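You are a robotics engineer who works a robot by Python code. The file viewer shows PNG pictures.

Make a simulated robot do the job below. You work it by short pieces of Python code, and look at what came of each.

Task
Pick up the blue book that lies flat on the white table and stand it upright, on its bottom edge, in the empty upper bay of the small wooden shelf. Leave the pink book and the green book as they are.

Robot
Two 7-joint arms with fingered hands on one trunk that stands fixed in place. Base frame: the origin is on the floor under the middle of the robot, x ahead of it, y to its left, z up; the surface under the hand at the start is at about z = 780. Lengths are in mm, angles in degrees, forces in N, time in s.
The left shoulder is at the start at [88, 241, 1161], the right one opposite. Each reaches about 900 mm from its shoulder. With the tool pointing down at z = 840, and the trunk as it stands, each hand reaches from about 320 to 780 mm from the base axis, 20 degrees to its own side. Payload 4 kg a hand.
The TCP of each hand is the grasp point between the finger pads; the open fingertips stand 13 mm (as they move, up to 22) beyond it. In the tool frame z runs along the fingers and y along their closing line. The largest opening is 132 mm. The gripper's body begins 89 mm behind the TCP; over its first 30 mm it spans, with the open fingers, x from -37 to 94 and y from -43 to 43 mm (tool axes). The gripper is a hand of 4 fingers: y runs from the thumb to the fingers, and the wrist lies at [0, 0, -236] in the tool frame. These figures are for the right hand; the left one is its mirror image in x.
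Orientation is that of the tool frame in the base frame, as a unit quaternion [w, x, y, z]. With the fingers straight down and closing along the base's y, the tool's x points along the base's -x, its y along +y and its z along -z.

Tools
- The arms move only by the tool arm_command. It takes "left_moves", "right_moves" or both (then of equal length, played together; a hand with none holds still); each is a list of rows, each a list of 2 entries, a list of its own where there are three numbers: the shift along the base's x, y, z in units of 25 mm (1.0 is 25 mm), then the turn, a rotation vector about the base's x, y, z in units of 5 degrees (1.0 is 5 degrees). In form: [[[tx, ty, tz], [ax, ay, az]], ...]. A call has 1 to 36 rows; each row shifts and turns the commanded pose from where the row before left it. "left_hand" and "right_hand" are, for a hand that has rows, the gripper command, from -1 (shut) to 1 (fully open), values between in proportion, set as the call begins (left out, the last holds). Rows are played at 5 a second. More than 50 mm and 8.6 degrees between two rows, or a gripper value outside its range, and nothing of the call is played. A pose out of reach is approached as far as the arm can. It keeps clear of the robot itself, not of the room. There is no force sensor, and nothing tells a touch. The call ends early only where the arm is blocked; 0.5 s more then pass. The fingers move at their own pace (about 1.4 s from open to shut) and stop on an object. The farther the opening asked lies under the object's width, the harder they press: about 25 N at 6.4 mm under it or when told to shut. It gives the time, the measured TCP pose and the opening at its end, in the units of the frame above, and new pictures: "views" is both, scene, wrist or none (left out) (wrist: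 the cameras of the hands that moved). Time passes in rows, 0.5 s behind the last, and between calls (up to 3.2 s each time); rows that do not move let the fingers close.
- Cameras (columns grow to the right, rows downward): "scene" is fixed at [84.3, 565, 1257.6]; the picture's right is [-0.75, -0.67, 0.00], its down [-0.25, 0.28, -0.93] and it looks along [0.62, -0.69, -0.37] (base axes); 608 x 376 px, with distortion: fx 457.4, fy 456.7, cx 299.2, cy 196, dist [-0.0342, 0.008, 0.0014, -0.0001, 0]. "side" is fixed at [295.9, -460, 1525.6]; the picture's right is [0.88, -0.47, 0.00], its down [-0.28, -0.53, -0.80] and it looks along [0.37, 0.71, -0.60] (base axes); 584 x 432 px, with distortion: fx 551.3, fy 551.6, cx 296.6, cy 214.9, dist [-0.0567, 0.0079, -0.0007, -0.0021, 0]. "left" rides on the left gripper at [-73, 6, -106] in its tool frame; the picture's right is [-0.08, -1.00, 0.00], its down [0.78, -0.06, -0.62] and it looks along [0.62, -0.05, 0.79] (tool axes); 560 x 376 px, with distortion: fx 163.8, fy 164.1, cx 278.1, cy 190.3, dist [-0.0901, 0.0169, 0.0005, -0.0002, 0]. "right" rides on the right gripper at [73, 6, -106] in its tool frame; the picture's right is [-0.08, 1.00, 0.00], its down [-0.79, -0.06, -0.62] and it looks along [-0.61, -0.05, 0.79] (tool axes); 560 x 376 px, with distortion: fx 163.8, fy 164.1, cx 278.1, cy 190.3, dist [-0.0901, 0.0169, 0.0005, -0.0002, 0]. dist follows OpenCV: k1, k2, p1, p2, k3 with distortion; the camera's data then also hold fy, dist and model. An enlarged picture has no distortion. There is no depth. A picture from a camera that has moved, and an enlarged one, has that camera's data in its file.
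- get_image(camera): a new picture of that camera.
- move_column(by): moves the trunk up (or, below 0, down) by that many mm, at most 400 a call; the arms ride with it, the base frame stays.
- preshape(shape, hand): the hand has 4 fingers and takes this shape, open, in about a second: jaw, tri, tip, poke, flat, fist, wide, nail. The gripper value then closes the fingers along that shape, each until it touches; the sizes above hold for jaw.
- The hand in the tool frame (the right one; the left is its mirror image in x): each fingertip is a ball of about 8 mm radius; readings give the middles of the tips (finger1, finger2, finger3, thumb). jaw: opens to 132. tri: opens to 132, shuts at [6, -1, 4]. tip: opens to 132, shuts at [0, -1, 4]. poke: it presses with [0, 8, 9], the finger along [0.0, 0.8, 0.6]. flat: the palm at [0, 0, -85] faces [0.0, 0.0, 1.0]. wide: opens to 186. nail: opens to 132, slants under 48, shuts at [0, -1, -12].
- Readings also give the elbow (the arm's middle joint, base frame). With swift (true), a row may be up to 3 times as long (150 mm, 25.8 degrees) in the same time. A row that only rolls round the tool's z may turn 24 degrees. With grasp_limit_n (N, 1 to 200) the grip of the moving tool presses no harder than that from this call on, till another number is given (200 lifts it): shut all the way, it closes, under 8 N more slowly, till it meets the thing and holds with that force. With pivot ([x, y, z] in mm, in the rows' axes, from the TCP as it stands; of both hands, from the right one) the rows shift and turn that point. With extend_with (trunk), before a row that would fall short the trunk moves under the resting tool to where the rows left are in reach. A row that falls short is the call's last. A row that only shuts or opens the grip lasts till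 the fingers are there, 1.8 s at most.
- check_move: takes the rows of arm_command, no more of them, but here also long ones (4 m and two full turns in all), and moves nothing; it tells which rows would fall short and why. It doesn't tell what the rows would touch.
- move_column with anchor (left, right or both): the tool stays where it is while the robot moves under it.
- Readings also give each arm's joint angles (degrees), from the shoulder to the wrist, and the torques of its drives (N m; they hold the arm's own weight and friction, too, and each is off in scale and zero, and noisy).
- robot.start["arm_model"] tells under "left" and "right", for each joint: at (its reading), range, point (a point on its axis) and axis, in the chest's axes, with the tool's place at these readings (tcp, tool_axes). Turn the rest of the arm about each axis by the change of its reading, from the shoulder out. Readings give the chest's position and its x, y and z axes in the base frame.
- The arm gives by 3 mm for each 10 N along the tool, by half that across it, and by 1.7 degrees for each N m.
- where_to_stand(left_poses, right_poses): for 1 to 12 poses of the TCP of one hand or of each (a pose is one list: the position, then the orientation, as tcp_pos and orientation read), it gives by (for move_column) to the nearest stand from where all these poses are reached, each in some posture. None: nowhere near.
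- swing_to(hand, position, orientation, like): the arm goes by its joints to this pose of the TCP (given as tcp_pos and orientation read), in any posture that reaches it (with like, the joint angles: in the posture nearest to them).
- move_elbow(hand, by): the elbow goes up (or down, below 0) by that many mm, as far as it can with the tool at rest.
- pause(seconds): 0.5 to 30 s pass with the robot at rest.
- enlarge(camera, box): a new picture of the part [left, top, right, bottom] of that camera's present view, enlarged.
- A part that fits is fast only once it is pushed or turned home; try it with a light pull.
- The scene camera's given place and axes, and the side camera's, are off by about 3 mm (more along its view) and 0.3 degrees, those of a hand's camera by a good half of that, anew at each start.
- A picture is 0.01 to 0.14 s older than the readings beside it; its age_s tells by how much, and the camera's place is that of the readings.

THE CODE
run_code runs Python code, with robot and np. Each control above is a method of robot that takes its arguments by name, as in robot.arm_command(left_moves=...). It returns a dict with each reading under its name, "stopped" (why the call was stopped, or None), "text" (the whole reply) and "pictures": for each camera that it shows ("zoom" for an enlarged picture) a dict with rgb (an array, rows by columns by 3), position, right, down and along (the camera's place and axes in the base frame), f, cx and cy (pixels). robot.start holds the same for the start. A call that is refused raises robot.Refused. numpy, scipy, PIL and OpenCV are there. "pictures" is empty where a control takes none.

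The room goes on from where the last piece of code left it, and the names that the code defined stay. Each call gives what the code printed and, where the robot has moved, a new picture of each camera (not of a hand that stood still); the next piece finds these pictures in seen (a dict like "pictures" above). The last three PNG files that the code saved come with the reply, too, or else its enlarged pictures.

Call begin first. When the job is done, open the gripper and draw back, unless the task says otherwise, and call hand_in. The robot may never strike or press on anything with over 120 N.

Request:
begin()

```text
The code runs in /workdir/runs/start0.
t: 0.0
left_tcp_pos: [467.2, 279.8, 1191.0]
left_orientation: [0.001, 0.0, 1.0, 0.0]
left_grip_width: 131.7
left_shape: jaw
left_fingertips: [[-23.0, 73.0, 4.6], [0.1, 73.3, 5.1], [22.7, 74.4, 4.9], [0.2, -75.7, 4.0]]
left_joint angles: [162.7, 45.9, 49.4, 101.5, 131.1, 94.4, -48.5]
left_joint torques: [8.21, -4.59, 6.38, -3.51, -0.07, 0.01, -0.02]
left_elbow: [216.2, 468.8, 1383.3]
right_tcp_pos: [482.6, -189.3, 1165.6]
right_orientation: [0.0, 0.0, 1.0, 0.0]
right_grip_width: 131.6
right_shape: jaw
right_fingertips: [[23.5, 73.8, 5.3], [-0.1, 74.7, 4.3], [-22.1, 74.2, 4.4], [0.0, -74.8, 4.1]]
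right_joint angles: [169.4, 22.3, 31.9, 101.4, 150.5, 75.0, 125.0]
right_joint torques: [12.92, -2.69, 5.71, -6.23, 0.04, 0.13, 0.04]
right_elbow: [214.9, -355.6, 1457.7]
trunk travel left (down, up): [-175.0, 176.0]
chest position: [67.9, 0.6, 1163.7]
chest axes: [[0.9891, 0.0, -0.1472], [0.0, 1.0, 0.0], [0.1472, 0.0, 0.9891]]
at 0 s; pictures: scene, right, left, side
```

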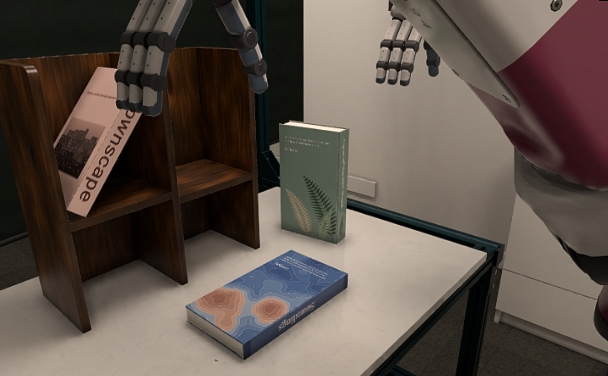

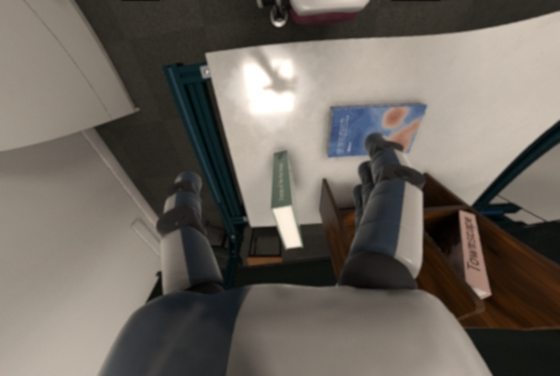

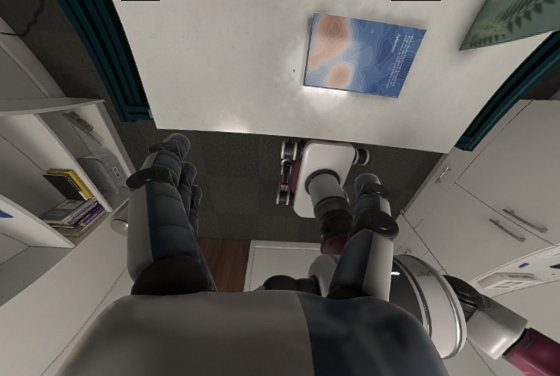

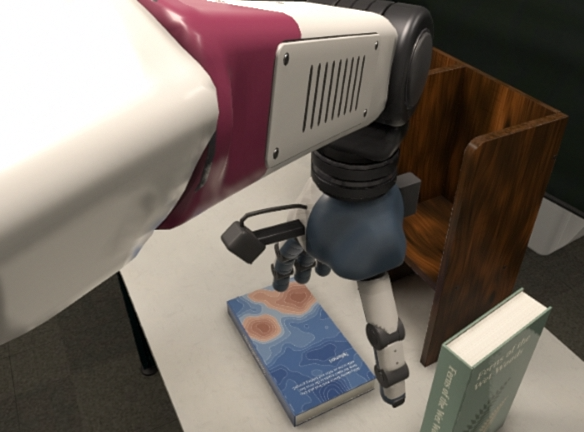

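```python
import pickle, json
from PIL import Image
print(robot.start.keys())
print(robot.start['arm_model'])
for k,v in robot.start['pictures'].items():
    print(k,{a:b for a,b in v.items() if a!='rgb'})
r=robot.enlarge(camera='scene',box=[170,230,370,370]); z1=r['pictures']['zoom']; print({a:b for a,b in z1.items() if a!='rgb'}, z1['rgb'].shape)
Image.fromarray(z1['rgb']).save('z1.png')
r=robot.enlarge(camera='scene',box=[0,30,300,350]); z2=r['pictures']['zoom']; print({a:b for a,b in z2.items() if a!='rgb'}, z2['rgb'].shape)
Image.fromarray(z2['rgb']).save('z2.png')
r=robot.enlarge(camera='side',box=[210,270,410,432]); z3=r['pictures']['zoom']; print({a:b for a,b in z3.items() if a!='rgb'}, z3['rgb'].shape)
Image.fromarray(z3['rgb']).save('z3.png')
```

```text
dict_keys(['stopped', 'text', 't', 'left_tcp_pos', 'left_orientation', 'left_grip_width', 'left_shape', 'left_fingertips', 'left_joint angles', 'left_joint torques', 'left_elbow', 'right_tcp_pos', 'right_orientation', 'right_grip_width', 'right_shape', 'right_fingertips', 'right_joint angles', 'right_joint torques', 'right_elbow', 'trunk travel left (down, up)', 'chest position', 'chest axes', 'pictures', 'arm_model'])
{'left': {'at': [162.65, 45.87, 49.35, 101.5, 131.05, 94.43, -48.49], 'range': [[-66.0, 170.0], [-23.0, 147.0], [-147.0, 147.0], [2.0, 144.0], [-164.0, 164.0], [-115.0, 115.0], [-172.0, 172.0]], 'point': [[20.0, 170.2, 0.0], [20.0, 241.2, 0.0], [41.4, 315.1, 68.4], [115.1, 471.4, 238.0], [199.8, 422.6, 278.7], [356.4, 280.3, 318.9], [364.5, 280.3, 264.5]], 'axis': [[0.0, -1.0, 0.0], [-0.9545, 0.0, 0.2982], [-0.2076, -0.7177, -0.6647], [0.5848, 0.4536, -0.6725], [-0.727, 0.6608, -0.1865], [0.6554, 0.7489, 0.0985], [-0.148, -0.0005, 0.989]], 'slides': [False, False, False, False, False, False, False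], 'tcp': [391.4, 280.4, 85.2], 'tool_axes': [[-0.989, 0.0, -0.148], [-0.0001, 1.0, 0.0005], [0.148, 0.0005, -0.989]]}, 'right': {'at': [169.43, 22.26, 31.92, 101.42, 150.46, 75.02, 125.04], 'range': [[-66.0, 170.0], [-23.0, 147.0], [-147.0, 147.0], [2.0, 144.0], [-164.0, 164.0], [-115.0, 115.0], [-172.0, 172.0]], 'point': [[20.0, -170.2, 0.0], [20.0, -241.2, 0.0], [37.5, -280.2, 93.7], [104.8, -356.3, 313.5], [198.3, -308.4, 326.7], [375.0, -189.0, 296.6], [383.0, -189.0, 242.1]], 'axis': [[0.0, -1.0, 0.0], [0.983, 0.0, -0.1835], [0.1698, -0.3788, 0.9098], [-0.4607, 0.7855, 0.4131], [0.8203, 0.5546, -0.1398], [-0.568, 0.8187, -0.0843], [0.1466, -0.0001, -0.9892]], 'slides': [False, False, False, False, False, False, False], 'tcp': [409.6, -189.0, 62.8], 'tool_axes': [[-0.9892, 0.0, -0.1466], [0.0, 1.0, -0.0001], [0.1466, -0.0001, -0.9892]]}}
scene {'position': array([  84.3,  565. , 1257.6]), 'right': array([-0.7461, -0.6659,  0.    ]), 'down': array([-0.2457,  0.2753, -0.9294]), 'along': array([ 0.6189, -0.6934, -0.369 ]), 'f': 457.4, 'cx': 299.2, 'cy': 196.0, 'fy': 456.7, 'dist': array([-0.0342,  0.008 ,  0.0014, -0.0001,  0.    ]), 'model': 'radial', 'age_s': 0.087}
right {'position': array([ 407.8, -185.1, 1271.4]), 'right': array([7.670e-02, 9.971e-01, 4.000e-04]), 'down': array([ 0.7849, -0.0607,  0.6166]), 'along': array([ 0.6149, -0.0469, -0.7873]), 'f': 163.8, 'cx': 278.1, 'cy': 190.3, 'fy': 164.1, 'dist': array([-0.0901,  0.0169,  0.0005, -0.0002,  0.    ]), 'model': 'radial', 'age_s': 0.021}
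left {'position': array([ 541.2,  286.7, 1296.7]), 'right': array([ 7.79e-02, -9.97e-01, -7.00e-04]), 'down': array([-0.7853, -0.0618,  0.616 ]), 'along': array([-0.6142, -0.0474, -0.7877]), 'f': 163.8, 'cx': 278.1, 'cy': 190.3, 'fy': 164.1, 'dist': array([-0.0901,  0.0169,  0.0005, -0.0002,  0.    ]), 'model': 'radial', 'age_s': 0.055}
side {'position': array([ 295.9, -460. , 1525.6]), 'right': array([ 0.8844, -0.4668,  0.    ]), 'down': array([-0.2811, -0.5325, -0.7984]), 'along': array([ 0.3727,  0.7061, -0.6021]), 'f': 551.3, 'cx': 296.6, 'cy': 214.9, 'fy': 551.6, 'dist': array([-0.0567,  0.0079, -0.0007, -0.0021,  0.    ]), 'model': 'radial', 'age_s': 0.066}
{'position': array([  84.3,  565. , 1257.6]), 'right': array([-0.7461, -0.6659,  0.    ]), 'down': array([-0.2457,  0.2753, -0.9294]), 'along': array([ 0.6189, -0.6934, -0.369 ]), 'f': 1223.4, 'cx': 382.7, 'cy': -91.1, 'age_s': 0.087} (378, 608, 3)
{'position': array([  84.3,  565. , 1257.6]), 'right': array([-0.7461, -0.6659,  0.    ]), 'down': array([-0.2457,  0.2753, -0.9294]), 'along': array([ 0.6189, -0.6934, -0.369 ]), 'f': 529.8, 'cx': 374.2, 'cy': 196.5, 'age_s': 0.087} (378, 608, 3)
{'position': array([ 295.9, -460. , 1525.6]), 'right': array([ 0.8844, -0.4668,  0.    ]), 'down': array([-0.2811, -0.5325, -0.7984]), 'along': array([ 0.3727,  0.7061, -0.6021]), 'f': 1460.8, 'cx': 255.0, 'cy': -146.1, 'age_s': 0.066} (436, 584, 3)
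at 0 s; pictures: z1.png, z2.png, z3.png
```

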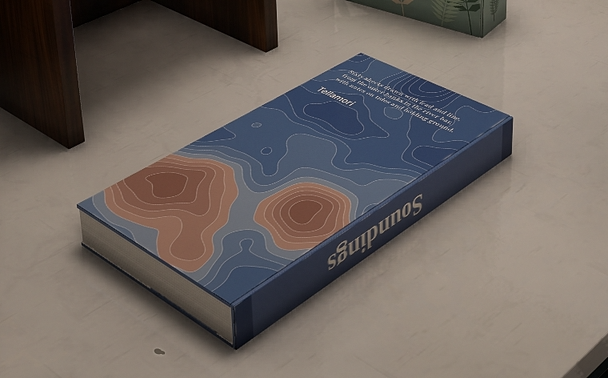

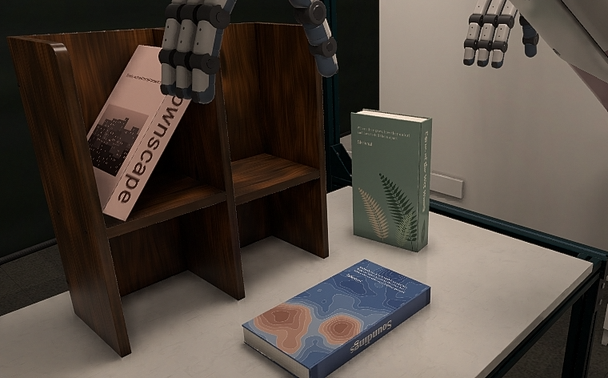

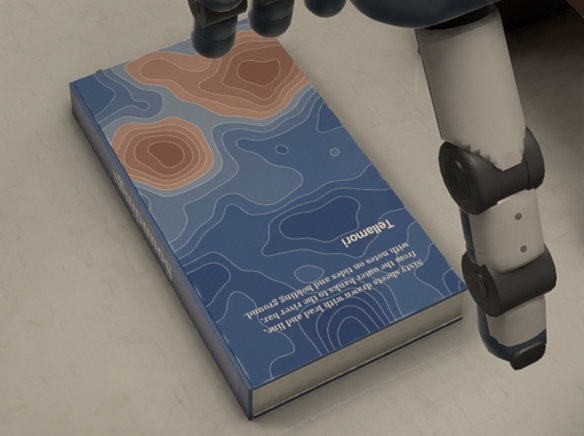

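```python
import cv2
from scipy.spatial.transform import Rotation as Rot
def ray(cam,u,v):
    f=cam['f']; fy=cam.get('fy',f)
    if 'dist' in cam:
        K=np.array([[f,0,cam['cx']],[0,fy,cam['cy']],[0,0,1.]])
        p=cv2.undistortPointsIter(np.array([[[u,v]]],float),K,np.array(cam['dist'],float),None,None,(3,100,1e-9))[0,0]
    else: p=[(u-cam['cx'])/f,(v-cam['cy'])/fy]
    d=np.array(cam['right'])*p[0]+np.array(cam['down'])*p[1]+np.array(cam['along'])
    return np.array(cam['position'],float),d/np.linalg.norm(d)
def onplane(cam,u,v,val,ax=2):
    o,d=ray(cam,u,v); return o+d*(val-o[ax])/d[ax]
def tri(*obs):
    A=np.zeros((3,3));b=np.zeros(3);rs=[]
    for c,u,v in obs:
        o,d=ray(c,u,v);M=np.eye(3)-np.outer(d,d);A+=M;b+=M@o;rs.append((o,M))
    p=np.linalg.solve(A,b)
    return p.round(1),[round(float(np.linalg.norm(M@(p-o))),1) for o,M in rs]
def proj(cam,P):
    P=np.atleast_2d(P)-np.array(cam['position'])
    x=P@cam['right'];y=P@cam['down'];z=P@cam['along']
    x=x/z;y=y/z
    if 'dist' in cam:
        k1,k2,p1,p2,k3=cam['dist'];r2=x*x+y*y;s=1+k1*r2+k2*r2**2+k3*r2**3
        x,y=x*s+2*p1*x*y+p2*(r2+2*x*x),y*s+p1*(r2+2*y*y)+2*p2*x*y
    return np.c_[x*cam['f']+cam['cx'],y*cam.get('fy',cam['f'])+cam['cy']]
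S=robot.start['pictures']
np.set_printoptions(suppress=True,precision=1)
print('spine top(-y) upper',tri((z1,512,117),(z3,250,390)))
print('spine top(-y) lower',tri((z1,511,155),(z3,251,420)))
print('spine bottom(+y) upper',tri((z1,233,306),(z3,70,83)))
print('spine bottom(+y) lower',tri((z1,236,349),(z3,72,113)))
print('fore top upper',tri((z1,360,54),(z3,467,290)))
for uv in [(77,205),(233,306),(512,117),(360,54)]:
    print(onplane(z1,*uv,808))
for uv in [(81,244),(236,349),(511,155)]:
    print(onplane(z1,*uv,780))
print('shelf feet')
for uv in [(122,357),(131,353),(238,299),(245,296),(323,258),(329,256),(76,315)]:
    print(onplane(z2,*uv,780))
print('green')
for uv in [(353,235),(417,252),(428,245)]:
    print(onplane(z2,*uv,780))
print(tri((z2,323,258),(S['side'],423,364)))
r=robot.enlarge(camera='side',box=[380,20,584,240]); z4=r['pictures']['zoom']
Image.fromarray(z4['rgb']).save('z4.png')
r=robot.enlarge(camera='scene',box=[140,30,320,270]); z5=r['pictures']['zoom']
Image.fromarray(z5['rgb']).save('z5.png')
r=robot.enlarge(camera='right',box=[260,90,520,340]); z6=r['pictures']['zoom']
Image.fromarray(z6['rgb']).save('z6.png')
```

```text
spine top(-y) upper (array([510.3, -48.4, 806.6]), [0.3, 0.3])
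spine top(-y) lower (array([510.4, -48.2, 776. ]), [0.5, 0.5])
spine bottom(+y) upper (array([509.3, 213.4, 806.5]), [0.8, 0.8])
spine bottom(+y) lower (array([508.5, 213.6, 777.4]), [0.7, 0.7])
fore top upper (array([654.5, -48.2, 804.2]), [0.6, 0.6])
[648.9 216.5 808. ]
[506.9 214.7 808. ]
[509.3 -46.5 808. ]
[650.6 -43.3 808. ]
[647.7 217.4 780. ]
[505.3 215.6 780. ]
[506.3 -43.1 780. ]
shelf feet
[744.8 349.9 780. ]
[743.9 337.6 780. ]
[748.4 156.9 780. ]
[747.4 143.8 780. ]
[747.8 -33.  780. ]
[745.1 -46.1 780. ]
[898.9 352.2 780. ]
green
[ 774.5 -142.6  780. ]
[ 630.  -170.7  780. ]
[ 631.9 -208.9  780. ]
(array([757.6, -42.9, 771.7]), [1.1, 1.1])
at 0 s; pictures: z4.png, z5.png, z6.png
```

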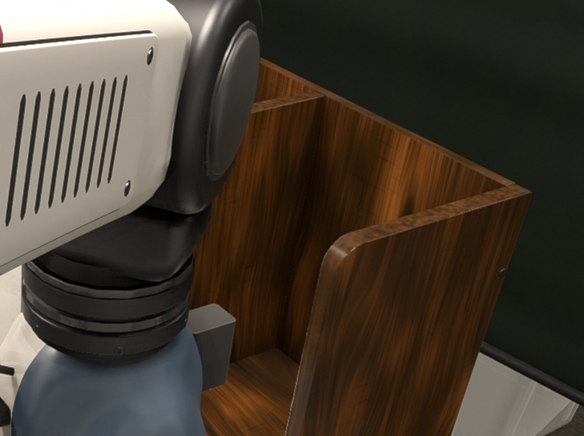

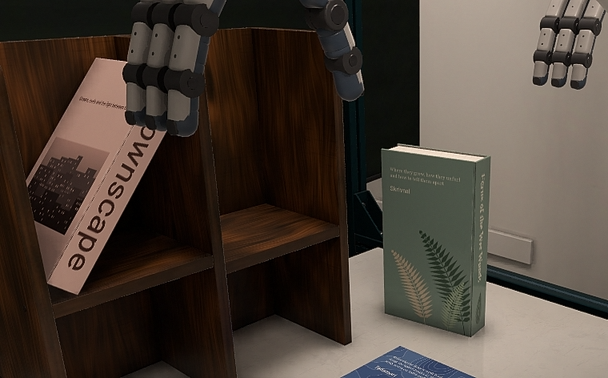

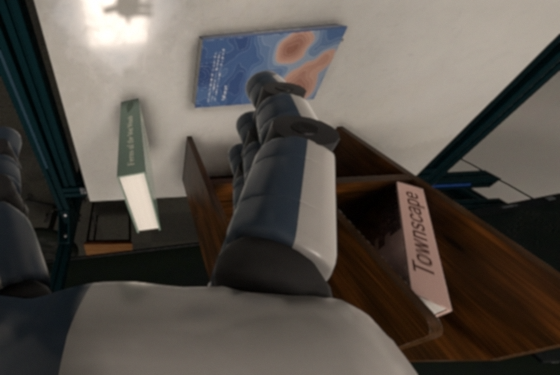

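```python
print('shelf top right back outer',tri((z4,532,193),(z5,296,29)))
print('divider back top',tri((z4,325,95),(z5,251,28)))
print('right wall front top', onplane(z4,335,245,750,0))
for uv in [(339,226),(340,235),(224,252),(224,263),(213,255),(55,306)]:
    print('shelf board front',onplane(z5,*uv,750,0))
for uv in [(351,343),(345,345),(55,45),(66,48)]:
    print(onplane(z5,*uv,750,0))
print('board back corner',tri((z5,265,203),(z4,277,348)))
print('table edge')
for uv in [(487,255),(430,312),(370,372)]:
    print(onplane(S['scene'],*uv,777))
for uv in [(157,128),(300,137),(447,153)]:
    print(onplane(S['left'],*uv,777))
def quat(x=None,y=None,z=None):
    if x is None: x=np.cross(y,z)
    M=np.c_[x,y,z].astype(float)
    q=Rot.from_matrix(M).as_quat(); return [float(q[3]),float(q[0]),float(q[1]),float(q[2])]
qL1=quat(y=[1,0,0],z=[0,0,-1]); qL2=quat(y=[1,0,0],z=[0,-1,0]); qR=quat(y=[0,-1,0],z=[1,0,0])
print(qL1,qL2,qR)
print(robot.where_to_stand(left_poses=[[581,83,785]+qL1,[581,83,980]+qL1,[581,60,980]+qL2,[581,60,908]+qL2,[581,200,908]+qL2])['text'])
print(robot.where_to_stand(right_poses=[[470,50,930]+qR,[575,50,930]+qR,[575,50,1120]+qR,[820,50,1120]+qR,[820,50,1080]+qR])['text'])
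```

```text
shelf top right back outer (array([ 878.5,  -80.4, 1205.7]), [12.3, 12.3])
divider back top (array([ 812.7,   44.8, 1226. ]), [23.4, 23.4])
right wall front top [ 750.   -48.3 1200. ]
shelf board front [750.  -34.7 954.6]
shelf board front [750.  -35.9 941.7]
shelf board front [750.  142.2 968.3]
shelf board front [750.  143.7 955.2]
shelf board front [750.  156.7 968.8]
shelf board front [750.  332.2 967.2]
[750.  -48.6 775.3]
[750.  -37.  776.7]
[ 750.   289.  1203.7]
[ 750.   280.  1200.6]
board back corner (array([ 813.3,   49.7, 1013.6]), [24.4, 24.4])
table edge
[ 358.1 -350.7  777. ]
[355.6 -81.1 777. ]
[353.3 109.6 777. ]
[361.7 668.7 777. ]
[359.8 201.7 777. ]
[ 360.1 -354.7  777. ]
[0.0, 0.7071067811865475, 0.7071067811865475, 0.0] [0.5, 0.5, 0.5, -0.5] [0.0, 0.7071067811865475, 0.0, 0.7071067811865475]
by: -100.0
by: 0.0
at 0 s; pictures: scene, side
```

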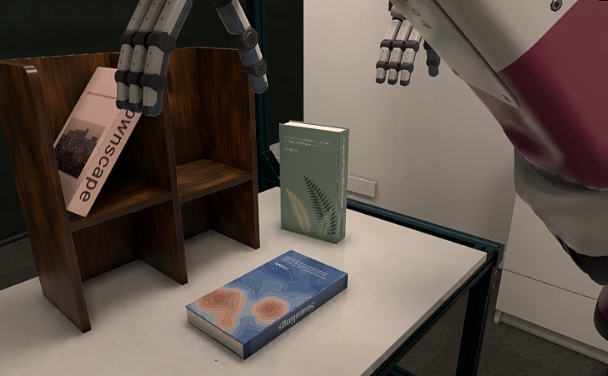

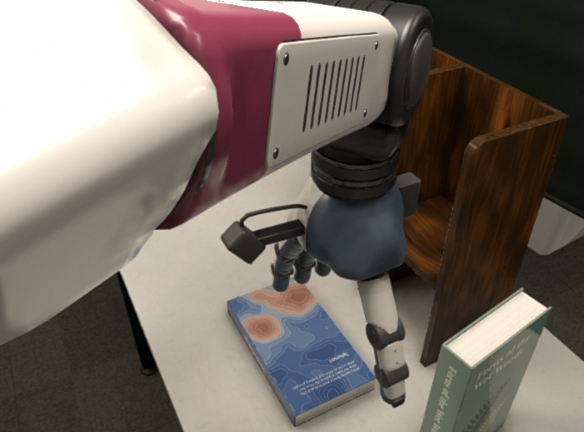

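```python
def R_of(q): return Rot.from_quat([q[1],q[2],q[3],q[0]])
last=dict(robot.start)
def upd(r):
    global last
    for k,v in r.items():
        if k not in('pictures',): last[k]=v
    return r
def show(r,hands=('left','right')):
    print('t',r.get('t'),'stopped',r.get('stopped'))
    for h in hands:
        for k in ('tcp_pos','orientation','grip_width','joint angles','elbow','joint torques'):
            if f'{h}_{k}' in r: print(' ',h,k,r[f'{h}_{k}'])
    print('  chest',r.get('chest position'),r.get('trunk travel left (down, up)'))
cmd={h:(np.array(robot.start[h+'_tcp_pos'],float),R_of(robot.start[h+'_orientation'])) for h in('left','right')}
def rows_to(p0,R0,p1,R1,step=20,astep=5,n=None):
    dp=np.array(p1,float)-p0; rv=(R1*R0.inv()).as_rotvec(degrees=True)
    if n is None: n=max(1,int(np.ceil(max(np.linalg.norm(dp)/step,np.linalg.norm(rv)/astep))))
    return [[[float(a) for a in dp/n/25],[float(a) for a in rv/n/5]] for _ in range(n)]
def cur(h): return np.array(last[h+'_tcp_pos'],float),R_of(last[h+'_orientation'])
def plan(h,wps,step=20,astep=5):
    p,R=cur(h); rows=[]
    for p1,q1 in wps:
        R1=R if q1 is None else (q1 if isinstance(q1,Rot) else R_of(q1))
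        rows+=rows_to(p,R,p1,R1,step,astep); p,R=np.array(p1,float),R1
    return rows
rows=plan('left',[([560,150,1080],qL1),([581,83,950],qL1),([581,83,790],qL1),([581,83,980],qL1),([581,60,980],qL2),([581,60,908],qL2)],step=1000,astep=1000)
print(robot.check_move(left_moves=rows)['text'])
r=robot.enlarge(camera='scene',box=[160,140,280,215]); z7=r['pictures']['zoom']
Image.fromarray(np.clip(z7['rgb'].astype(float)*2,0,255).astype(np.uint8)).save('z7.png')
r=robot.enlarge(camera='scene',box=[0,30,300,350]); z2=r['pictures']['zoom']
Image.fromarray(np.clip(z2['rgb'].astype(float)*2,0,255).astype(np.uint8)).resize((1216,756),Image.LANCZOS).save('z2.png')
```

```text
left hand would fall short: row 6 (row 6: joint 3, 7 at its end (1 is at the shoulder); short by 25.0 mm and 1.0 degrees; another posture of the arm reaches the last pose; with extend_with the robot looks for a place from which the rows are in reach)
left fingertips at the last pose, as now bent (base frame): [[656.0, 56.0, 931.0], [656.0, 56.0, 908.0], [656.0, 56.0, 885.0], [506.0, 57.0, 908.0]]
at 0 s; pictures: scene, side, z7.png, z2.png
```

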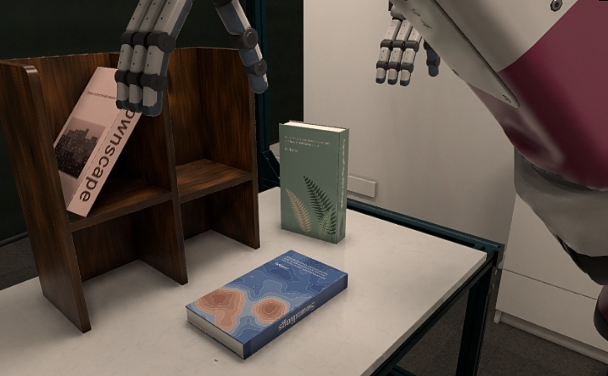

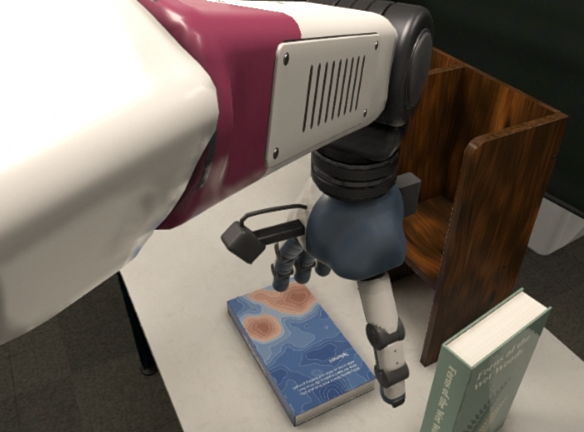

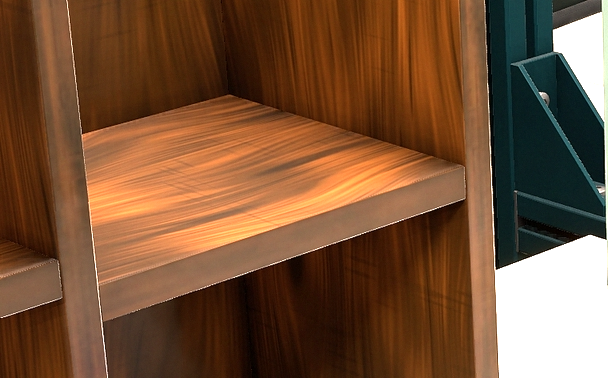

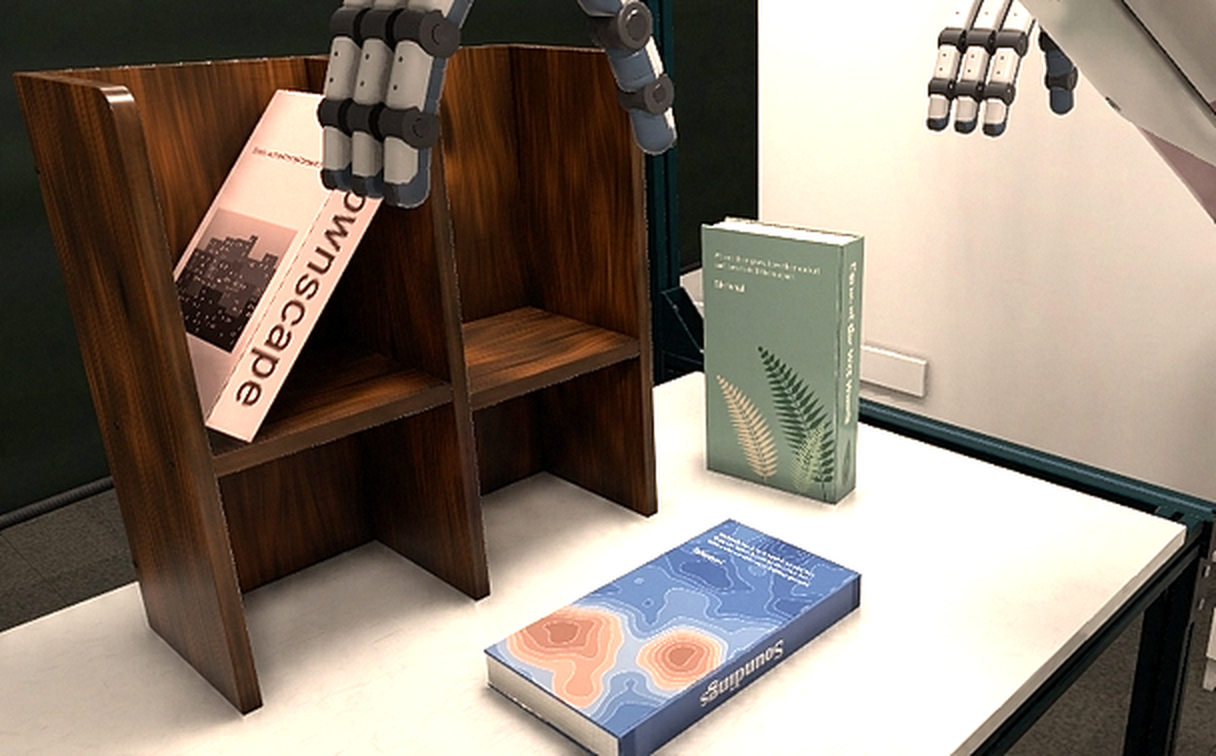

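```python
for uv in [(464,166),(465,199),(100,286),(103,320)]:
    print(onplane(z7,*uv,751,0))
print('back corner',onplane(z7,230,95,955), onplane(z7,230,95,-36,1), tri((z7,230,95),(z4,277,348)))
print('div back bottom', onplane(z4,277,348,955))
print('top back right', tri((z2,513/2,44/2),(z4,512,186)))
from scipy.optimize import least_squares
AM=robot.start['arm_model']
def chest():
    return np.array(last['chest position'],float),np.array(last['chest axes'],float).T
def fk(h,q,ch=None):
    m=AM[h]; c,C=ch or chest()
    R=np.eye(3);t=np.zeros(3);pts=[]
    for i in range(7):
        a=np.array(m['axis'][i]);a=a/np.linalg.norm(a);p=np.array(m['point'][i])
        pts.append(c+C@(R@p+t))
        Ri=Rot.from_rotvec(a*np.radians(q[i]-m['at'][i])).as_matrix()
        t=t+R@(p-Ri@p);R=R@Ri
    return c+C@(R@np.array(m['tcp'])+t), C@R@np.array(m['tool_axes']).T, np.array(pts)
print(fk('left',last['left_joint angles']))
def ik(h,p,q,q0,ch=None,w=0.02):
    Rt=R_of(q) if not isinstance(q,Rot) else q
    rg=np.array(AM[h]['range'])
    def f(x):
        P,R,_=fk(h,x,ch)
        return np.r_[P-p,3*(Rot.from_matrix(R)*Rt.inv()).as_rotvec(degrees=True),w*(x-q0)]
    s=least_squares(f,np.clip(q0,rg[:,0]+3.1,rg[:,1]-3.1),bounds=(rg[:,0]+3,rg[:,1]-3))
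    return s.x,np.linalg.norm(s.fun[:6])
rng=np.random.default_rng(0)
def sols(h,p,q,n=25,ch=None):
    rg=np.array(AM[h]['range']);out=[]
    for i in range(n):
        x,e=ik(h,np.array(p,float),q,rng.uniform(rg[:,0],rg[:,1]),ch,w=0.002)
        if e<1: out.append(x)
    out.sort(key=lambda x:(np.sign(x[5]),fk(h,x,ch)[2][3][2]))
    for x in out: print(x.round(0),'elbow',fk(h,x,ch)[2][3].round(0))
    return out
print('L1');a=sols('left',[581,83,790],qL1)
print('L2');a=sols('left',[581,60,908],qL2)
```

```text
[751.  -35.3 954.9]
[751.  -35.1 940.5]
[751.  141.1 954.3]
[751.  141.3 941.2]
back corner [902.8 -32.6 955. ] [907.6 -36.  953.3] (array([ 812.6,   49.2, 1013.5]), [25.0, 25.0])
div back bottom [910.2 138.9 955. ]
top back right (array([ 911.4,  -42.3, 1198.5]), [1.1, 1.1])
(array([ 467.5,  280.7, 1190.9]), array([[-1.,  0.,  0.],
       [ 0.,  1., -0.],
       [-0., -0., -1.]]), array([[  87.7,  170.8, 1160.8],
       [  87.7,  241.8, 1160.8],
       [ 118.8,  315.7, 1225.3],
       [ 216.5,  472.1, 1382.2],
       [ 306.2,  423.3, 1410.1],
       [ 467. ,  281. , 1427.2],
       [ 467. ,  280.9, 1372.2]]))
L1
[  78.   22.   98.   83. -109.  -87.   60.] elbow [ 398.  342. 1050.]
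[ 97.  20.  69.  83. -89. -69.  63.] elbow [ 419.  332. 1140.]
[ 97.  20.  69.  83. -88. -68.  63.] elbow [ 420.  332. 1142.]
[109.  13.  50.  83. -73. -55.  60.] elbow [ 425.  299. 1201.]
[111.  12.  46.  83. -69. -52.  59.] elbow [ 425.  289. 1212.]
[115.   7.  39.  83. -60. -46.  56.] elbow [ 424.  266. 1233.]
[125. -20.   3.  83.  11. -33.  10.] elbow [ 389.  123. 1277.]
[125. -20.   3.  83.  11. -33.  10.] elbow [ 389.  123. 1277.]
[125. -20.   3.  83.  11. -33.  10.] elbow [ 389.  123. 1277.]
[125. -19.   4.  83.  10. -32.  11.] elbow [ 390.  125. 1277.]
[125. -17.   7.  83.   2. -32.  17.] elbow [ 395.  139. 1278.]
[  53.    9.  138.   83.   36.  111. -137.] elbow [345. 275. 934.]
[  59.   14.  128.   83.   47.  106. -131.] elbow [361. 304. 961.]
[  77.   22.  100.   83.   70.   89. -120.] elbow [ 396.  341. 1044.]
[ 106.   15.   54.   83.  103.   58. -119.] elbow [ 425.  308. 1188.]
[ 119.    0.   28.   83.  136.   39. -133.] elbow [ 418.  228. 1258.]
L2
[ 42.  30. 144.  76. -49. -68.   2.] elbow [279. 397. 920.]
[ 57.  40. 114.  76. -22. -58. -13.] elbow [307. 440. 984.]
[ 62.  41. 106.  76. -14. -57. -18.] elbow [ 316.  445. 1003.]
[ 85.  40.  67.  76.  21. -58. -41.] elbow [ 358.  440. 1084.]
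[ 88.  39.  61.  76.  26. -59. -43.] elbow [ 364.  436. 1095.]
[ 90.  38.  57.  76.  29. -60. -46.] elbow [ 369.  432. 1103.]
[ 95.  35.  48.  76.  38. -63. -50.] elbow [ 380.  420. 1122.]
[108.   6.  -1.  76.  85. -93. -67.] elbow [ 429.  278. 1187.]
[ 59.  40. 111.  76. 161.  58. 165.] elbow [311. 442. 991.]
[  87.   39.   64.   76. -157.   58.  138.] elbow [ 361.  438. 1089.]
[  93.   36.   53.   76. -146.   61.  132.] elbow [ 375.  426. 1113.]
[ 107.   17.   14.   76. -110.   81.  116.] elbow [ 419.  334. 1179.]
[ 108.   12.    6.   76. -103.   87.  114.] elbow [ 425.  307. 1185.]
at 0 s; pictures: none, as the robot has not moved
```

```python
print('R grasp');a=sols('right',[575,50,930],qR)
print('R pre');a=sols('right',[480,-100,1000],qR)
print('R place');a=sols('right',[820,52,1110],qR)
def simswing(h,q1):
    q0=np.array(last[h+'_joint angles'])
    for s in np.linspace(0,1,11):
        P,R,pts=fk(h,q0+s*(q1-q0)); print(round(s,1),P.round(0),'wrist',pts[5].round(0),'elbow',pts[3].round(0))
qa,e=ik('left',np.array([520,220,1050.]),qL1,np.array([120,35,60,100,-80,-85,60.]));print(qa,e)
simswing('left',qa)
```

```text
R grasp
[  5. -16. 140. 106. 104. -41. 144.] elbow [  94. -129.  835.]
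[  2. -20. 143. 106. 102. -35. 141.] elbow [  75. -106.  844.]
[  73.    7.   73.  106.  152. -105. -169.] elbow [ 394. -255. 1004.]
[  73.    7.   73.  106.  152. -105. -169.] elbow [ 394. -255. 1004.]
[  73.    7.   73.  106.  152. -105. -169.] elbow [ 394. -255. 1004.]
[  78.    5.   68.  106.  158. -107. -163.] elbow [ 407. -244. 1030.]
[  81.    4.   66.  106.  161. -108. -160.] elbow [ 411. -239. 1043.]
[  81.    4.   66.  106.  161. -108. -160.] elbow [ 411. -239. 1043.]
[  81.    4.   66.  106.  161. -108. -160.] elbow [ 411. -239. 1043.]
[ 52.  10.  94. 106. -46.  92.  -7.] elbow [ 326. -267.  913.]
[ 80.   4.  66. 106. -20. 108.  19.] elbow [ 411. -239. 1041.]
[ 85.   2.  62. 106. -14. 110.  24.] elbow [ 418. -227. 1064.]
[ 90.  -1.  57. 106.  -8. 111.  31.] elbow [ 424. -211. 1091.]
[ 94.  -4.  52. 106.  -1. 111.  37.] elbow [ 426. -193. 1115.]
[109. -19.  37. 106.  23. 107.  61.] elbow [ 405. -111. 1196.]
[110. -20.  37. 106.  24. 107.  62.] elbow [ 403. -106. 1200.]
R pre
R place
[ 62. -13. 144.  69. 140. -51. 142.] elbow [ 367. -144.  984.]
[ 62. -13. 144.  69. 140. -51. 142.] elbow [ 367. -144.  984.]
[ 62. -13. 144.  69. 140. -51. 142.] elbow [ 367. -144.  984.]
[ 62. -13. 144.  69. 140. -51. 142.] elbow [ 367. -144.  984.]
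[ 63. -12. 141.  69. 142. -53. 144.] elbow [ 372. -152.  988.]
[ 63. -12. 141.  69. 142. -53. 145.] elbow [ 373. -153.  988.]
[ 68.  -7. 131.  69. 148. -57. 152.] elbow [ 389. -177. 1006.]
[ 128.  -20.   25.   69. -144.  -54. -128.] elbow [ 379. -111. 1291.]
[91.  3. 92. 69. -8. 66.  1.] elbow [ 429. -226. 1118.]
[91.  3. 92. 69. -8. 66.  1.] elbow [ 429. -226. 1119.]
[104.   1.  73.  69.   5.  67.  16.] elbow [ 431. -218. 1182.]
[118.  -8.  47.  69.  22.  62.  35.] elbow [ 412. -173. 1255.]
[118.  -8.  47.  69.  22.  62.  36.] elbow [ 412. -172. 1256.]
[129.9  45.2  69.9 105.  -68.3 -87.6  55.4] 0.0021394159370354718
0.0 [ 467.  281. 1191.] wrist [ 467.  281. 1427.] elbow [ 217.  472. 1382.]
0.1 [ 575.  279. 1199.] wrist [ 475.  274. 1414.] elbow [ 229.  471. 1376.]
0.2 [ 660.  260. 1244.] wrist [ 483.  267. 1400.] elbow [ 240.  471. 1368.]
0.3 [ 706.  214. 1303.] wrist [ 490.  260. 1386.] elbow [ 252.  470. 1360.]
0.4 [ 706.  148. 1348.] wrist [ 496.  253. 1371.] elbow [ 263.  469. 1352.]
0.5 [ 667.   79. 1356.] wrist [ 501.  247. 1357.] elbow [ 273.  468. 1342.]
0.6 [ 609.   29. 1320.] wrist [ 506.  241. 1343.] elbow [ 283.  468. 1333.]
0.7 [ 552.   17. 1247.] wrist [ 511.  235. 1329.] elbow [ 292.  467. 1322.]
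0.8 [ 515.   51. 1160.] wrist [ 514.  230. 1315.] elbow [ 301.  466. 1312.]
0.9 [ 507.  124. 1087.] wrist [ 517.  225. 1300.] elbow [ 309.  466. 1300.]
1.0 [ 520.  220. 1050.] wrist [ 520.  220. 1286.] elbow [ 317.  465. 1288.]
at 0 s; pictures: none, as the robot has not moved
```

```python
def yawq(q,a):
    R=Rot.from_euler('z',a,degrees=True)*R_of(q); v=R.as_quat(); return [float(v[3]),float(v[0]),float(v[1]),float(v[2])]
for yw in (30,40):
    d=np.array([np.cos(np.radians(yw)),np.sin(np.radians(yw)),0])
    print('yaw',yw)
    for back in (0,130):
        q,e=ik('right',np.array([580,40,930.])-back*d,yawq(qR,yw),np.array([50,25,90,106,-40,80,0.]));print(q,round(e,2),fk('right',q)[2][3])
    q,e=ik('left',np.array([580,40,908.]),yawq(qL2,yw),np.array([80,40,67,76,21,-58,-41.]));print(q,round(e,2),fk('left',q)[2][3])
qb,e=ik('right',np.array([500,-220,1120.]),yawq(qR,45),np.array([60,40,90,120,-20,70,0.]));print(qb,e)
simswing('right',qb)
```

```text
yaw 30
[ 60.2  30.9  89.5 115.8 -40.8  56.3   4.3] 0.01 [ 330.9 -390.9  968.4]
[ 52.4  44.4  82.9 135.8 -52.3  64.7   2.5] 0.01 [ 269.7 -459.2  966.3]
[ 51.2  48.8 107.4 104.7  29.  -12.2 -63.6] 0.04 [262.7 480.7 984.8]
yaw 40
[ 62.2  35.8  89.7 114.6 -43.7  41.6  10.3] 0.01 [ 326.3 -416.7  985.4]
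[ 55.3  54.1  85.2 133.7 -55.9  45.6  13.5] 0.01 [ 250.4 -501.  1004.4]
[  88.6   44.    55.5  111.   107.   -42.9 -123.5] 0.06 [ 345.2  462.  1098.5]
[ 62.3  95.7 115.4 139.2 -97.1   9.5  91.2] 0.24261396871629912
0.0 [ 482. -188. 1165.] wrist [ 483. -189. 1402.] elbow [ 218. -356. 1458.]
0.1 [ 540. -208. 1113.] wrist [ 495. -191. 1344.] elbow [ 261. -393. 1417.]
0.2 [ 597. -207. 1080.] wrist [ 498. -199. 1295.] elbow [ 290. -429. 1367.]
0.3 [ 644. -196. 1072.] wrist [ 493. -214. 1253.] elbow [ 303. -462. 1313.]
0.4 [ 675. -189. 1086.] wrist [ 483. -236. 1217.] elbow [ 301. -493. 1260.]
0.5 [ 683. -193. 1115.] wrist [ 468. -263. 1186.] elbow [ 283. -520. 1213.]
0.6 [ 667. -205. 1147.] wrist [ 448. -292. 1159.] elbow [ 252. -543. 1176.]
0.7 [ 632. -218. 1170.] wrist [ 423. -323. 1139.] elbow [ 213. -561. 1152.]
0.8 [ 586. -222. 1175.] wrist [ 393. -350. 1125.] elbow [ 169. -575. 1144.]
0.9 [ 540. -220. 1157.] wrist [ 363. -372. 1119.] elbow [ 126. -583. 1152.]
1.0 [ 500. -220. 1120.] wrist [ 333. -387. 1120.] elbow [  90. -585. 1175.]
at 0 s; pictures: none, as the robot has not moved
```

```python
qRd=quat(y=[0.5,-np.sqrt(3)/2,0],z=[0,0,-1])
p0,R0=cur('right')
rows=[[[0,0,0],[0,0,21]],[[0,0,0],[0,0,21]]]
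rows+=rows_to(p0,R_of(qRd),[500,-220,970],R_of(yawq(qR,30)),n=6)
r=robot.check_move(right_moves=rows);print(r['text']); print(r.keys())
```

```text
right hand would fall short: row 6, 7, 8 (row 6: joint 4 at its end (1 is at the shoulder); short by 25.0 mm and 11.0 degrees; another posture of the arm reaches the last pose; with extend_with the robot looks for a place from which the rows are in reach)
right fingertips at the last pose, as now bent (base frame): [[541.0, -281.0, 993.0], [541.0, -281.0, 970.0], [541.0, -281.0, 947.0], [466.0, -153.0, 970.0]]
dict_keys(['stopped', 'text', 'right hand would fall short', 'right fingertips at the last pose, as now bent (base frame)', 'pictures'])
at 0 s; pictures: scene, side
```

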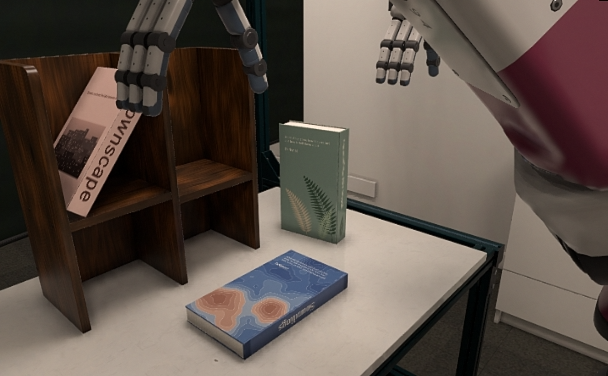

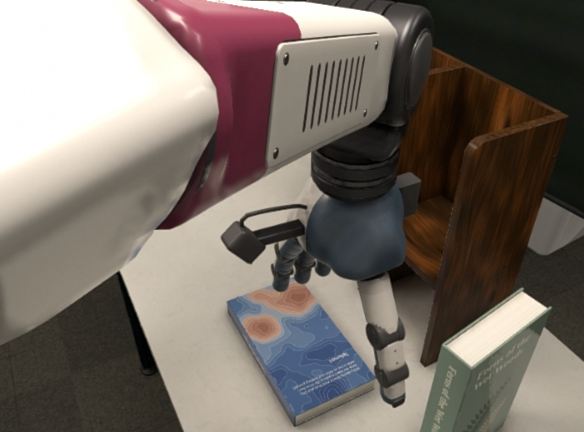

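```python
for tgt,yw in (([600,-140,1200],30),([560,-80,1150],45),([500,-100,1000],35)):
    qb,e=ik('right',np.array(tgt,float),yawq(qR,yw),np.array([80,35,90,125,-30,45,10.]));print(tgt,qb,e)
    simswing('right',qb)
rows=[[[0,0,0],[0,0,21]],[[0,0,0],[0,0,21]]]
rows+=rows_to(p0,R_of(qRd),[580,-130,1130],R_of(yawq(qR,30)),n=6)
rows+=rows_to(np.array([580,-130,1130.]),R_of(yawq(qR,30)),[500,-100,980],R_of(yawq(qR,30)),n=3)
r=robot.check_move(right_moves=rows);print(r['text'])
```

```text
[600, -140, 1200] [105.3  66.1  90.5 134.8  10.2  39.   -4.5] 0.021533820355021535
0.0 [ 482. -188. 1165.] wrist [ 483. -189. 1402.] elbow [ 218. -356. 1458.]
0.1 [ 507. -196. 1130.] wrist [ 487. -183. 1365.] elbow [ 245. -378. 1435.]
0.2 [ 533. -194. 1101.] wrist [ 485. -180. 1333.] elbow [ 267. -400. 1408.]
0.3 [ 559. -185. 1082.] wrist [ 480. -181. 1305.] elbow [ 285. -421. 1378.]
0.4 [ 583. -171. 1073.] wrist [ 473. -184. 1282.] elbow [ 297. -441. 1347.]
0.5 [ 602. -155. 1075.] wrist [ 463. -191. 1263.] elbow [ 303. -461. 1315.]
0.6 [ 617. -142. 1088.] wrist [ 452. -201. 1246.] elbow [ 303. -480. 1284.]
0.7 [ 625. -133. 1109.] wrist [ 440. -213. 1232.] elbow [ 298. -497. 1254.]
0.8 [ 625. -130. 1137.] wrist [ 426. -227. 1220.] elbow [ 288. -514. 1226.]
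0.9 [ 617. -133. 1169.] wrist [ 412. -243. 1209.] elbow [ 272. -529. 1201.]
1.0 [ 600. -140. 1200.] wrist [ 395. -258. 1200.] elbow [ 253. -542. 1181.]
[560, -80, 1150] [100.3  64.5  85.7 135.9  -6.2  26.5   5.4] 0.01654907948572317
0.0 [ 482. -188. 1165.] wrist [ 483. -189. 1402.] elbow [ 218. -356. 1458.]
0.1 [ 514. -199. 1124.] wrist [ 489. -184. 1359.] elbow [ 248. -377. 1434.]
0.2 [ 546. -198. 1092.] wrist [ 490. -181. 1321.] elbow [ 272. -398. 1405.]
0.3 [ 576. -186. 1069.] wrist [ 485. -181. 1287.] elbow [ 292. -419. 1374.]
0.4 [ 600. -165. 1056.] wrist [ 478. -184. 1258.] elbow [ 305. -438. 1341.]
0.5 [ 616. -141. 1055.] wrist [ 467. -190. 1233.] elbow [ 312. -457. 1307.]
0.6 [ 624. -119. 1065.] wrist [ 455. -198. 1211.] elbow [ 313. -476. 1273.]
0.7 [ 622. -100. 1083.] wrist [ 442. -208. 1192.] elbow [ 308. -493. 1241.]
0.8 [ 610.  -88. 1106.] wrist [ 427. -220. 1176.] elbow [ 298. -509. 1211.]
0.9 [ 589.  -82. 1130.] wrist [ 410. -233. 1162.] elbow [ 282. -524. 1185.]
1.0 [ 560.  -80. 1150.] wrist [ 393. -247. 1150.] elbow [ 263. -537. 1164.]
[500, -100, 1000] [ 68.5  64.6  82.5 141.  -47.4  46.2  16. ] 5.111217716963537
0.0 [ 482. -188. 1165.] wrist [ 483. -189. 1402.] elbow [ 218. -356. 1458.]
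0.1 [ 514. -218. 1100.] wrist [ 499. -185. 1333.] elbow [ 263. -378. 1424.]
0.2 [ 545. -231. 1042.] wrist [ 502. -182. 1269.] elbow [ 298. -399. 1383.]
0.3 [ 573. -228.  993.] wrist [ 495. -182. 1211.] elbow [ 324. -419. 1337.]
0.4 [ 594. -210.  955.] wrist [ 480. -184. 1160.] elbow [ 339. -439. 1288.]
0.5 [ 605. -185.  930.] wrist [ 459. -188. 1116.] elbow [ 343. -458. 1239.]
0.6 [ 605. -157.  921.] wrist [ 434. -195. 1079.] elbow [ 337. -476. 1192.]
0.7 [ 595. -134.  926.] wrist [ 406. -204. 1049.] elbow [ 321. -494. 1150.]
0.8 [ 574. -116.  943.] wrist [ 375. -214. 1024.] elbow [ 298. -510. 1115.]
0.9 [ 544. -106.  969.] wrist [ 344. -226. 1006.] elbow [ 269. -524. 1088.]
1.0 [ 503. -100.  998.] wrist [ 311. -238.  994.] elbow [ 237. -538. 1070.]
every row is in reach
right fingertips at the last pose, as now bent (base frame): [[541.0, -161.0, 1003.0], [541.0, -161.0, 980.0], [541.0, -161.0, 957.0], [466.0, -33.0, 980.0]]
at 0 s; pictures: scene, side
```

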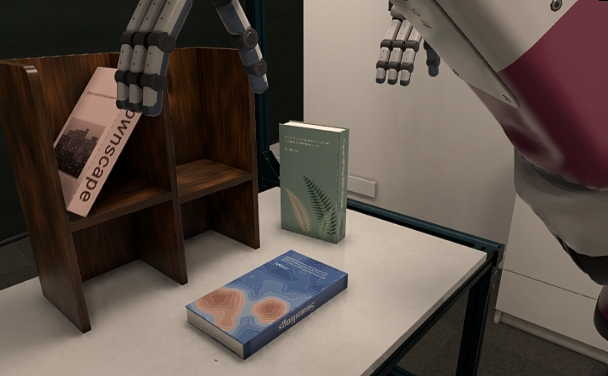

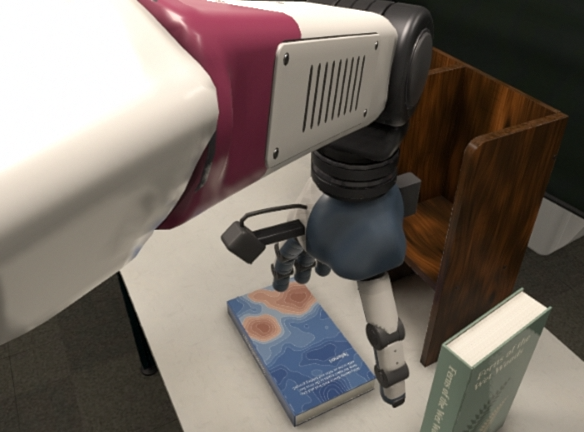

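```python
def go(h,wps,step=20,astep=5,hand=None,**kw):
    rows=plan(h,wps,step,astep)
    r=None
    for i in range(0,len(rows),36):
        a={h+'_moves':rows[i:i+36]}
        if hand is not None: a[h+'_hand']=hand
        r=upd(robot.arm_command(**a,**kw))
        if r['stopped'] or 'short' in r['text']:
            print(r['text']);break
    show(r,(h,))
    return r
r=go('left',[([420,330,1120],None)])
print(r['text'])
qa,e=ik('left',np.array([470,280,1050.]),qL1,np.array([120,45,65,110,-70,-90,55.]));print(qa,e)
simswing('left',qa)
```

```text
t 1.6 stopped None
  left tcp_pos [420.3, 329.7, 1119.0]
  left orientation [0.001, 0.0, 1.0, 0.0]
  left grip_width 131.7
  left joint angles [157.3, 65.0, 55.5, 117.6, 119.0, 98.0, -42.6]
  left elbow [190.4, 541.3, 1295.8]
  left joint torques [6.18, -6.07, 6.82, -2.99, 0.02, 0.05, -0.06]
  chest [67.6, -0.7, 1165.5] [-175.0, 176.0]
t: 1.6
left_tcp_pos: [420.3, 329.7, 1119.0]
left_orientation: [0.001, 0.0, 1.0, 0.0]
left_grip_width: 131.7
left_shape: jaw
left_fingertips: [[-23.0, 73.0, 4.6], [0.1, 73.3, 5.1], [22.7, 74.4, 4.9], [0.2, -75.7, 4.0]]
left_joint angles: [157.3, 65.0, 55.5, 117.6, 119.0, 98.0, -42.6]
left_joint torques: [6.18, -6.07, 6.82, -2.99, 0.02, 0.05, -0.06]
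left_elbow: [190.4, 541.3, 1295.8]
right_tcp_pos: [482.8, -189.4, 1165.6]
right_orientation: [0.0, 0.0, 1.0, 0.0]
right_grip_width: 131.6
right_shape: jaw
right_fingertips: [[23.5, 73.8, 5.3], [-0.1, 74.7, 4.3], [-22.1, 74.2, 4.4], [0.0, -74.8, 4.1]]
right_joint angles: [169.3, 22.3, 31.9, 101.4, 150.4, 74.9, 125.0]
right_joint torques: [12.61, -3.48, 5.96, -5.9, 0.07, 0.04, 0.1]
right_elbow: [214.9, -355.6, 1457.7]
left joints allow a turn about the tool's z of: [130.0, -220.0]
trunk travel left (down, up): [-175.0, 176.0]
chest position: [67.6, -0.7, 1165.5]
chest axes: [[0.9893, 0.0, -0.1461], [0.0, 1.0, 0.0001], [0.1461, -0.0001, 0.9893]]
[131.5  59.   71.3 115.5 -70.7 -92.1  54.2] 0.002511673805366881
0.0 [ 420.  330. 1120.] wrist [ 419.  330. 1356.] elbow [ 189.  541. 1297.]
0.1 [ 528.  319. 1138.] wrist [ 425.  325. 1350.] elbow [ 196.  539. 1296.]
0.2 [ 612.  298. 1194.] wrist [ 431.  320. 1344.] elbow [ 204.  537. 1294.]
0.3 [ 654.  256. 1266.] wrist [ 436.  315. 1338.] elbow [ 211.  535. 1292.]
0.4 [ 648.  195. 1324.] wrist [ 442.  310. 1331.] elbow [ 218.  533. 1290.]
0.5 [ 606.  131. 1343.] wrist [ 447.  305. 1324.] elbow [ 226.  531. 1286.]
0.6 [ 546.   83. 1312.] wrist [ 452.  300. 1317.] elbow [ 233.  528. 1283.]
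0.7 [ 492.   72. 1241.] wrist [ 457.  295. 1310.] elbow [ 240.  526. 1279.]
0.8 [ 461.  106. 1154.] wrist [ 461.  290. 1302.] elbow [ 248.  524. 1275.]
0.9 [ 457.  181. 1082.] wrist [ 466.  285. 1294.] elbow [ 255.  522. 1270.]
1.0 [ 470.  280. 1050.] wrist [ 470.  280. 1286.] elbow [ 262.  520. 1265.]
at 2 s; pictures: scene, left, side
```

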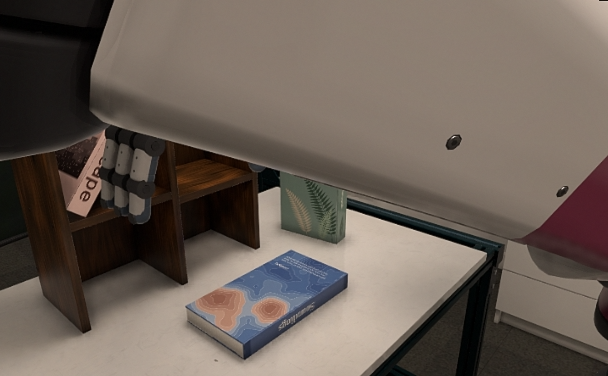

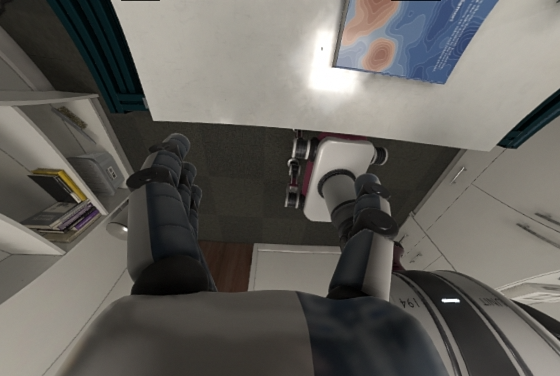

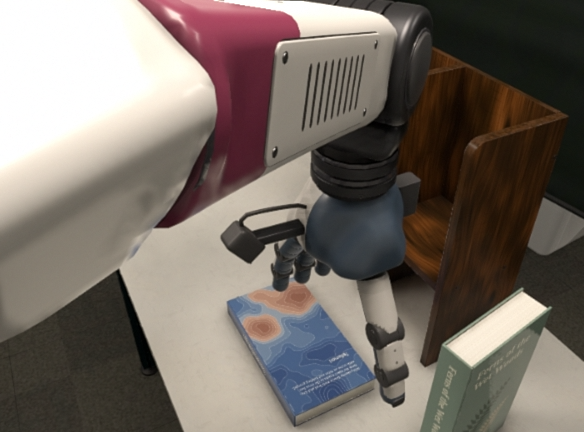

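```python
try:
    r=upd(robot.swing_to(hand='left',position=[470,280,1050],orientation=qL1,like=[float(a) for a in qa]));print(r['text'])
except robot.Refused as e: print('refused',e)
```

```text
t: 7.6
left_tcp_pos: [471.0, 280.0, 1049.5]
left_orientation: [-0.001, 0.707, 0.708, -0.001]
left_grip_width: 131.8
left_shape: jaw
left_fingertips: [[-23.0, 73.0, 4.6], [0.1, 73.3, 5.1], [22.7, 74.4, 4.9], [0.2, -75.7, 4.0]]
left_joint angles: [136.2, 57.9, 66.4, 115.3, -68.9, -90.2, 53.5]
left_joint torques: [8.8, -3.64, 7.81, -1.94, -0.03, -0.01, -0.05]
left_elbow: [261.7, 516.9, 1274.5]
right_tcp_pos: [483.1, -189.3, 1165.3]
right_orientation: [-0.001, 0.0, 1.0, 0.0]
right_grip_width: 131.6
right_shape: jaw
right_fingertips: [[23.5, 73.8, 5.3], [-0.1, 74.7, 4.3], [-22.1, 74.2, 4.4], [0.0, -74.8, 4.1]]
right_joint angles: [170.0, 22.3, 32.0, 101.4, 150.6, 75.3, 125.0]
right_joint torques: [13.17, -3.04, 5.68, -6.47, 0.08, 0.22, 0.06]
right_elbow: [218.1, -357.2, 1456.2]
trunk travel left (down, up): [-175.0, 176.0]
chest position: [69.4, 0.5, 1161.3]
chest axes: [[0.9883, 0.0, -0.1525], [0.0, 1.0, 0.0], [0.1525, 0.0, 0.9883]]
at 8 s; pictures: scene, left, side
```

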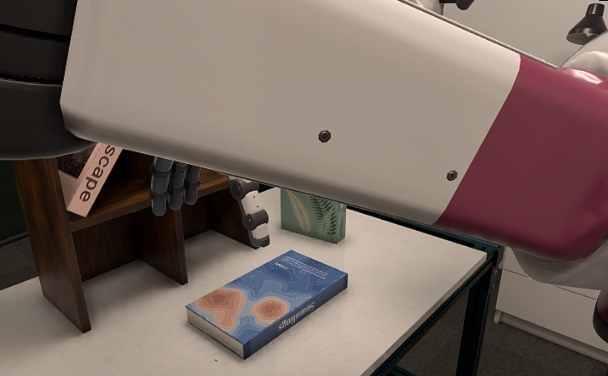

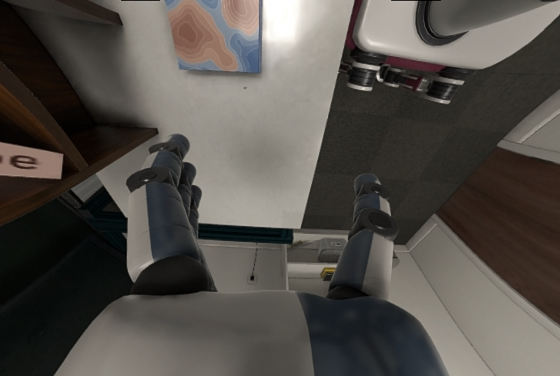

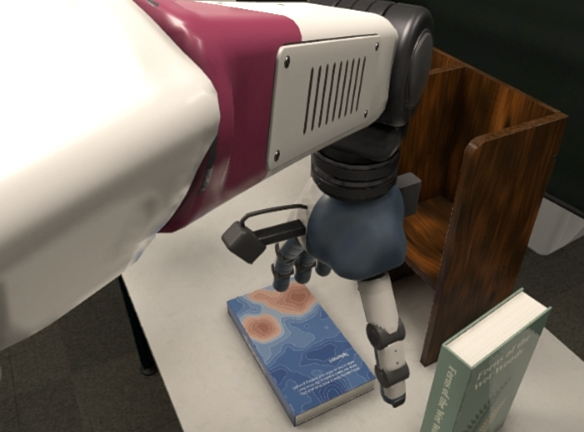

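```python
rows=[[[0,0,0],[0,0,3.5]] for _ in range(12)]
r=upd(robot.arm_command(right_moves=rows));show(r,('right',))
r=go('right',[([580,-130,1150],yawq(qR,30))],astep=6)
```

```text
t 10.5 stopped None
  right tcp_pos [483.1, -189.0, 1165.7]
  right orientation [-0.002, 0.966, 0.259, 0.0]
  right grip_width 131.6
  right joint angles [136.3, 41.4, 81.6, 101.3, 121.2, 100.8, -59.2]
  right elbow [309.4, -449.4, 1328.4]
  right joint torques [16.19, -3.31, 9.12, -3.64, -0.05, -0.03, 0.09]
  chest [68.8, -0.5, 1162.8] [-175.0, 176.0]
t 14.0 stopped None
  right tcp_pos [579.3, -130.7, 1151.4]
  right orientation [-0.184, 0.683, 0.181, 0.683]
  right grip_width 131.6
  right joint angles [98.9, 66.2, 87.4, 139.4, -3.4, 43.2, 2.6]
  right elbow [255.4, -546.6, 1161.6]
  right joint torques [12.14, -0.59, 10.62, -0.47, -0.55, 0.2, 0.08]
  chest [68.4, -1.1, 1164.0] [-175.0, 176.0]
at 14 s; pictures: scene, right, side
```

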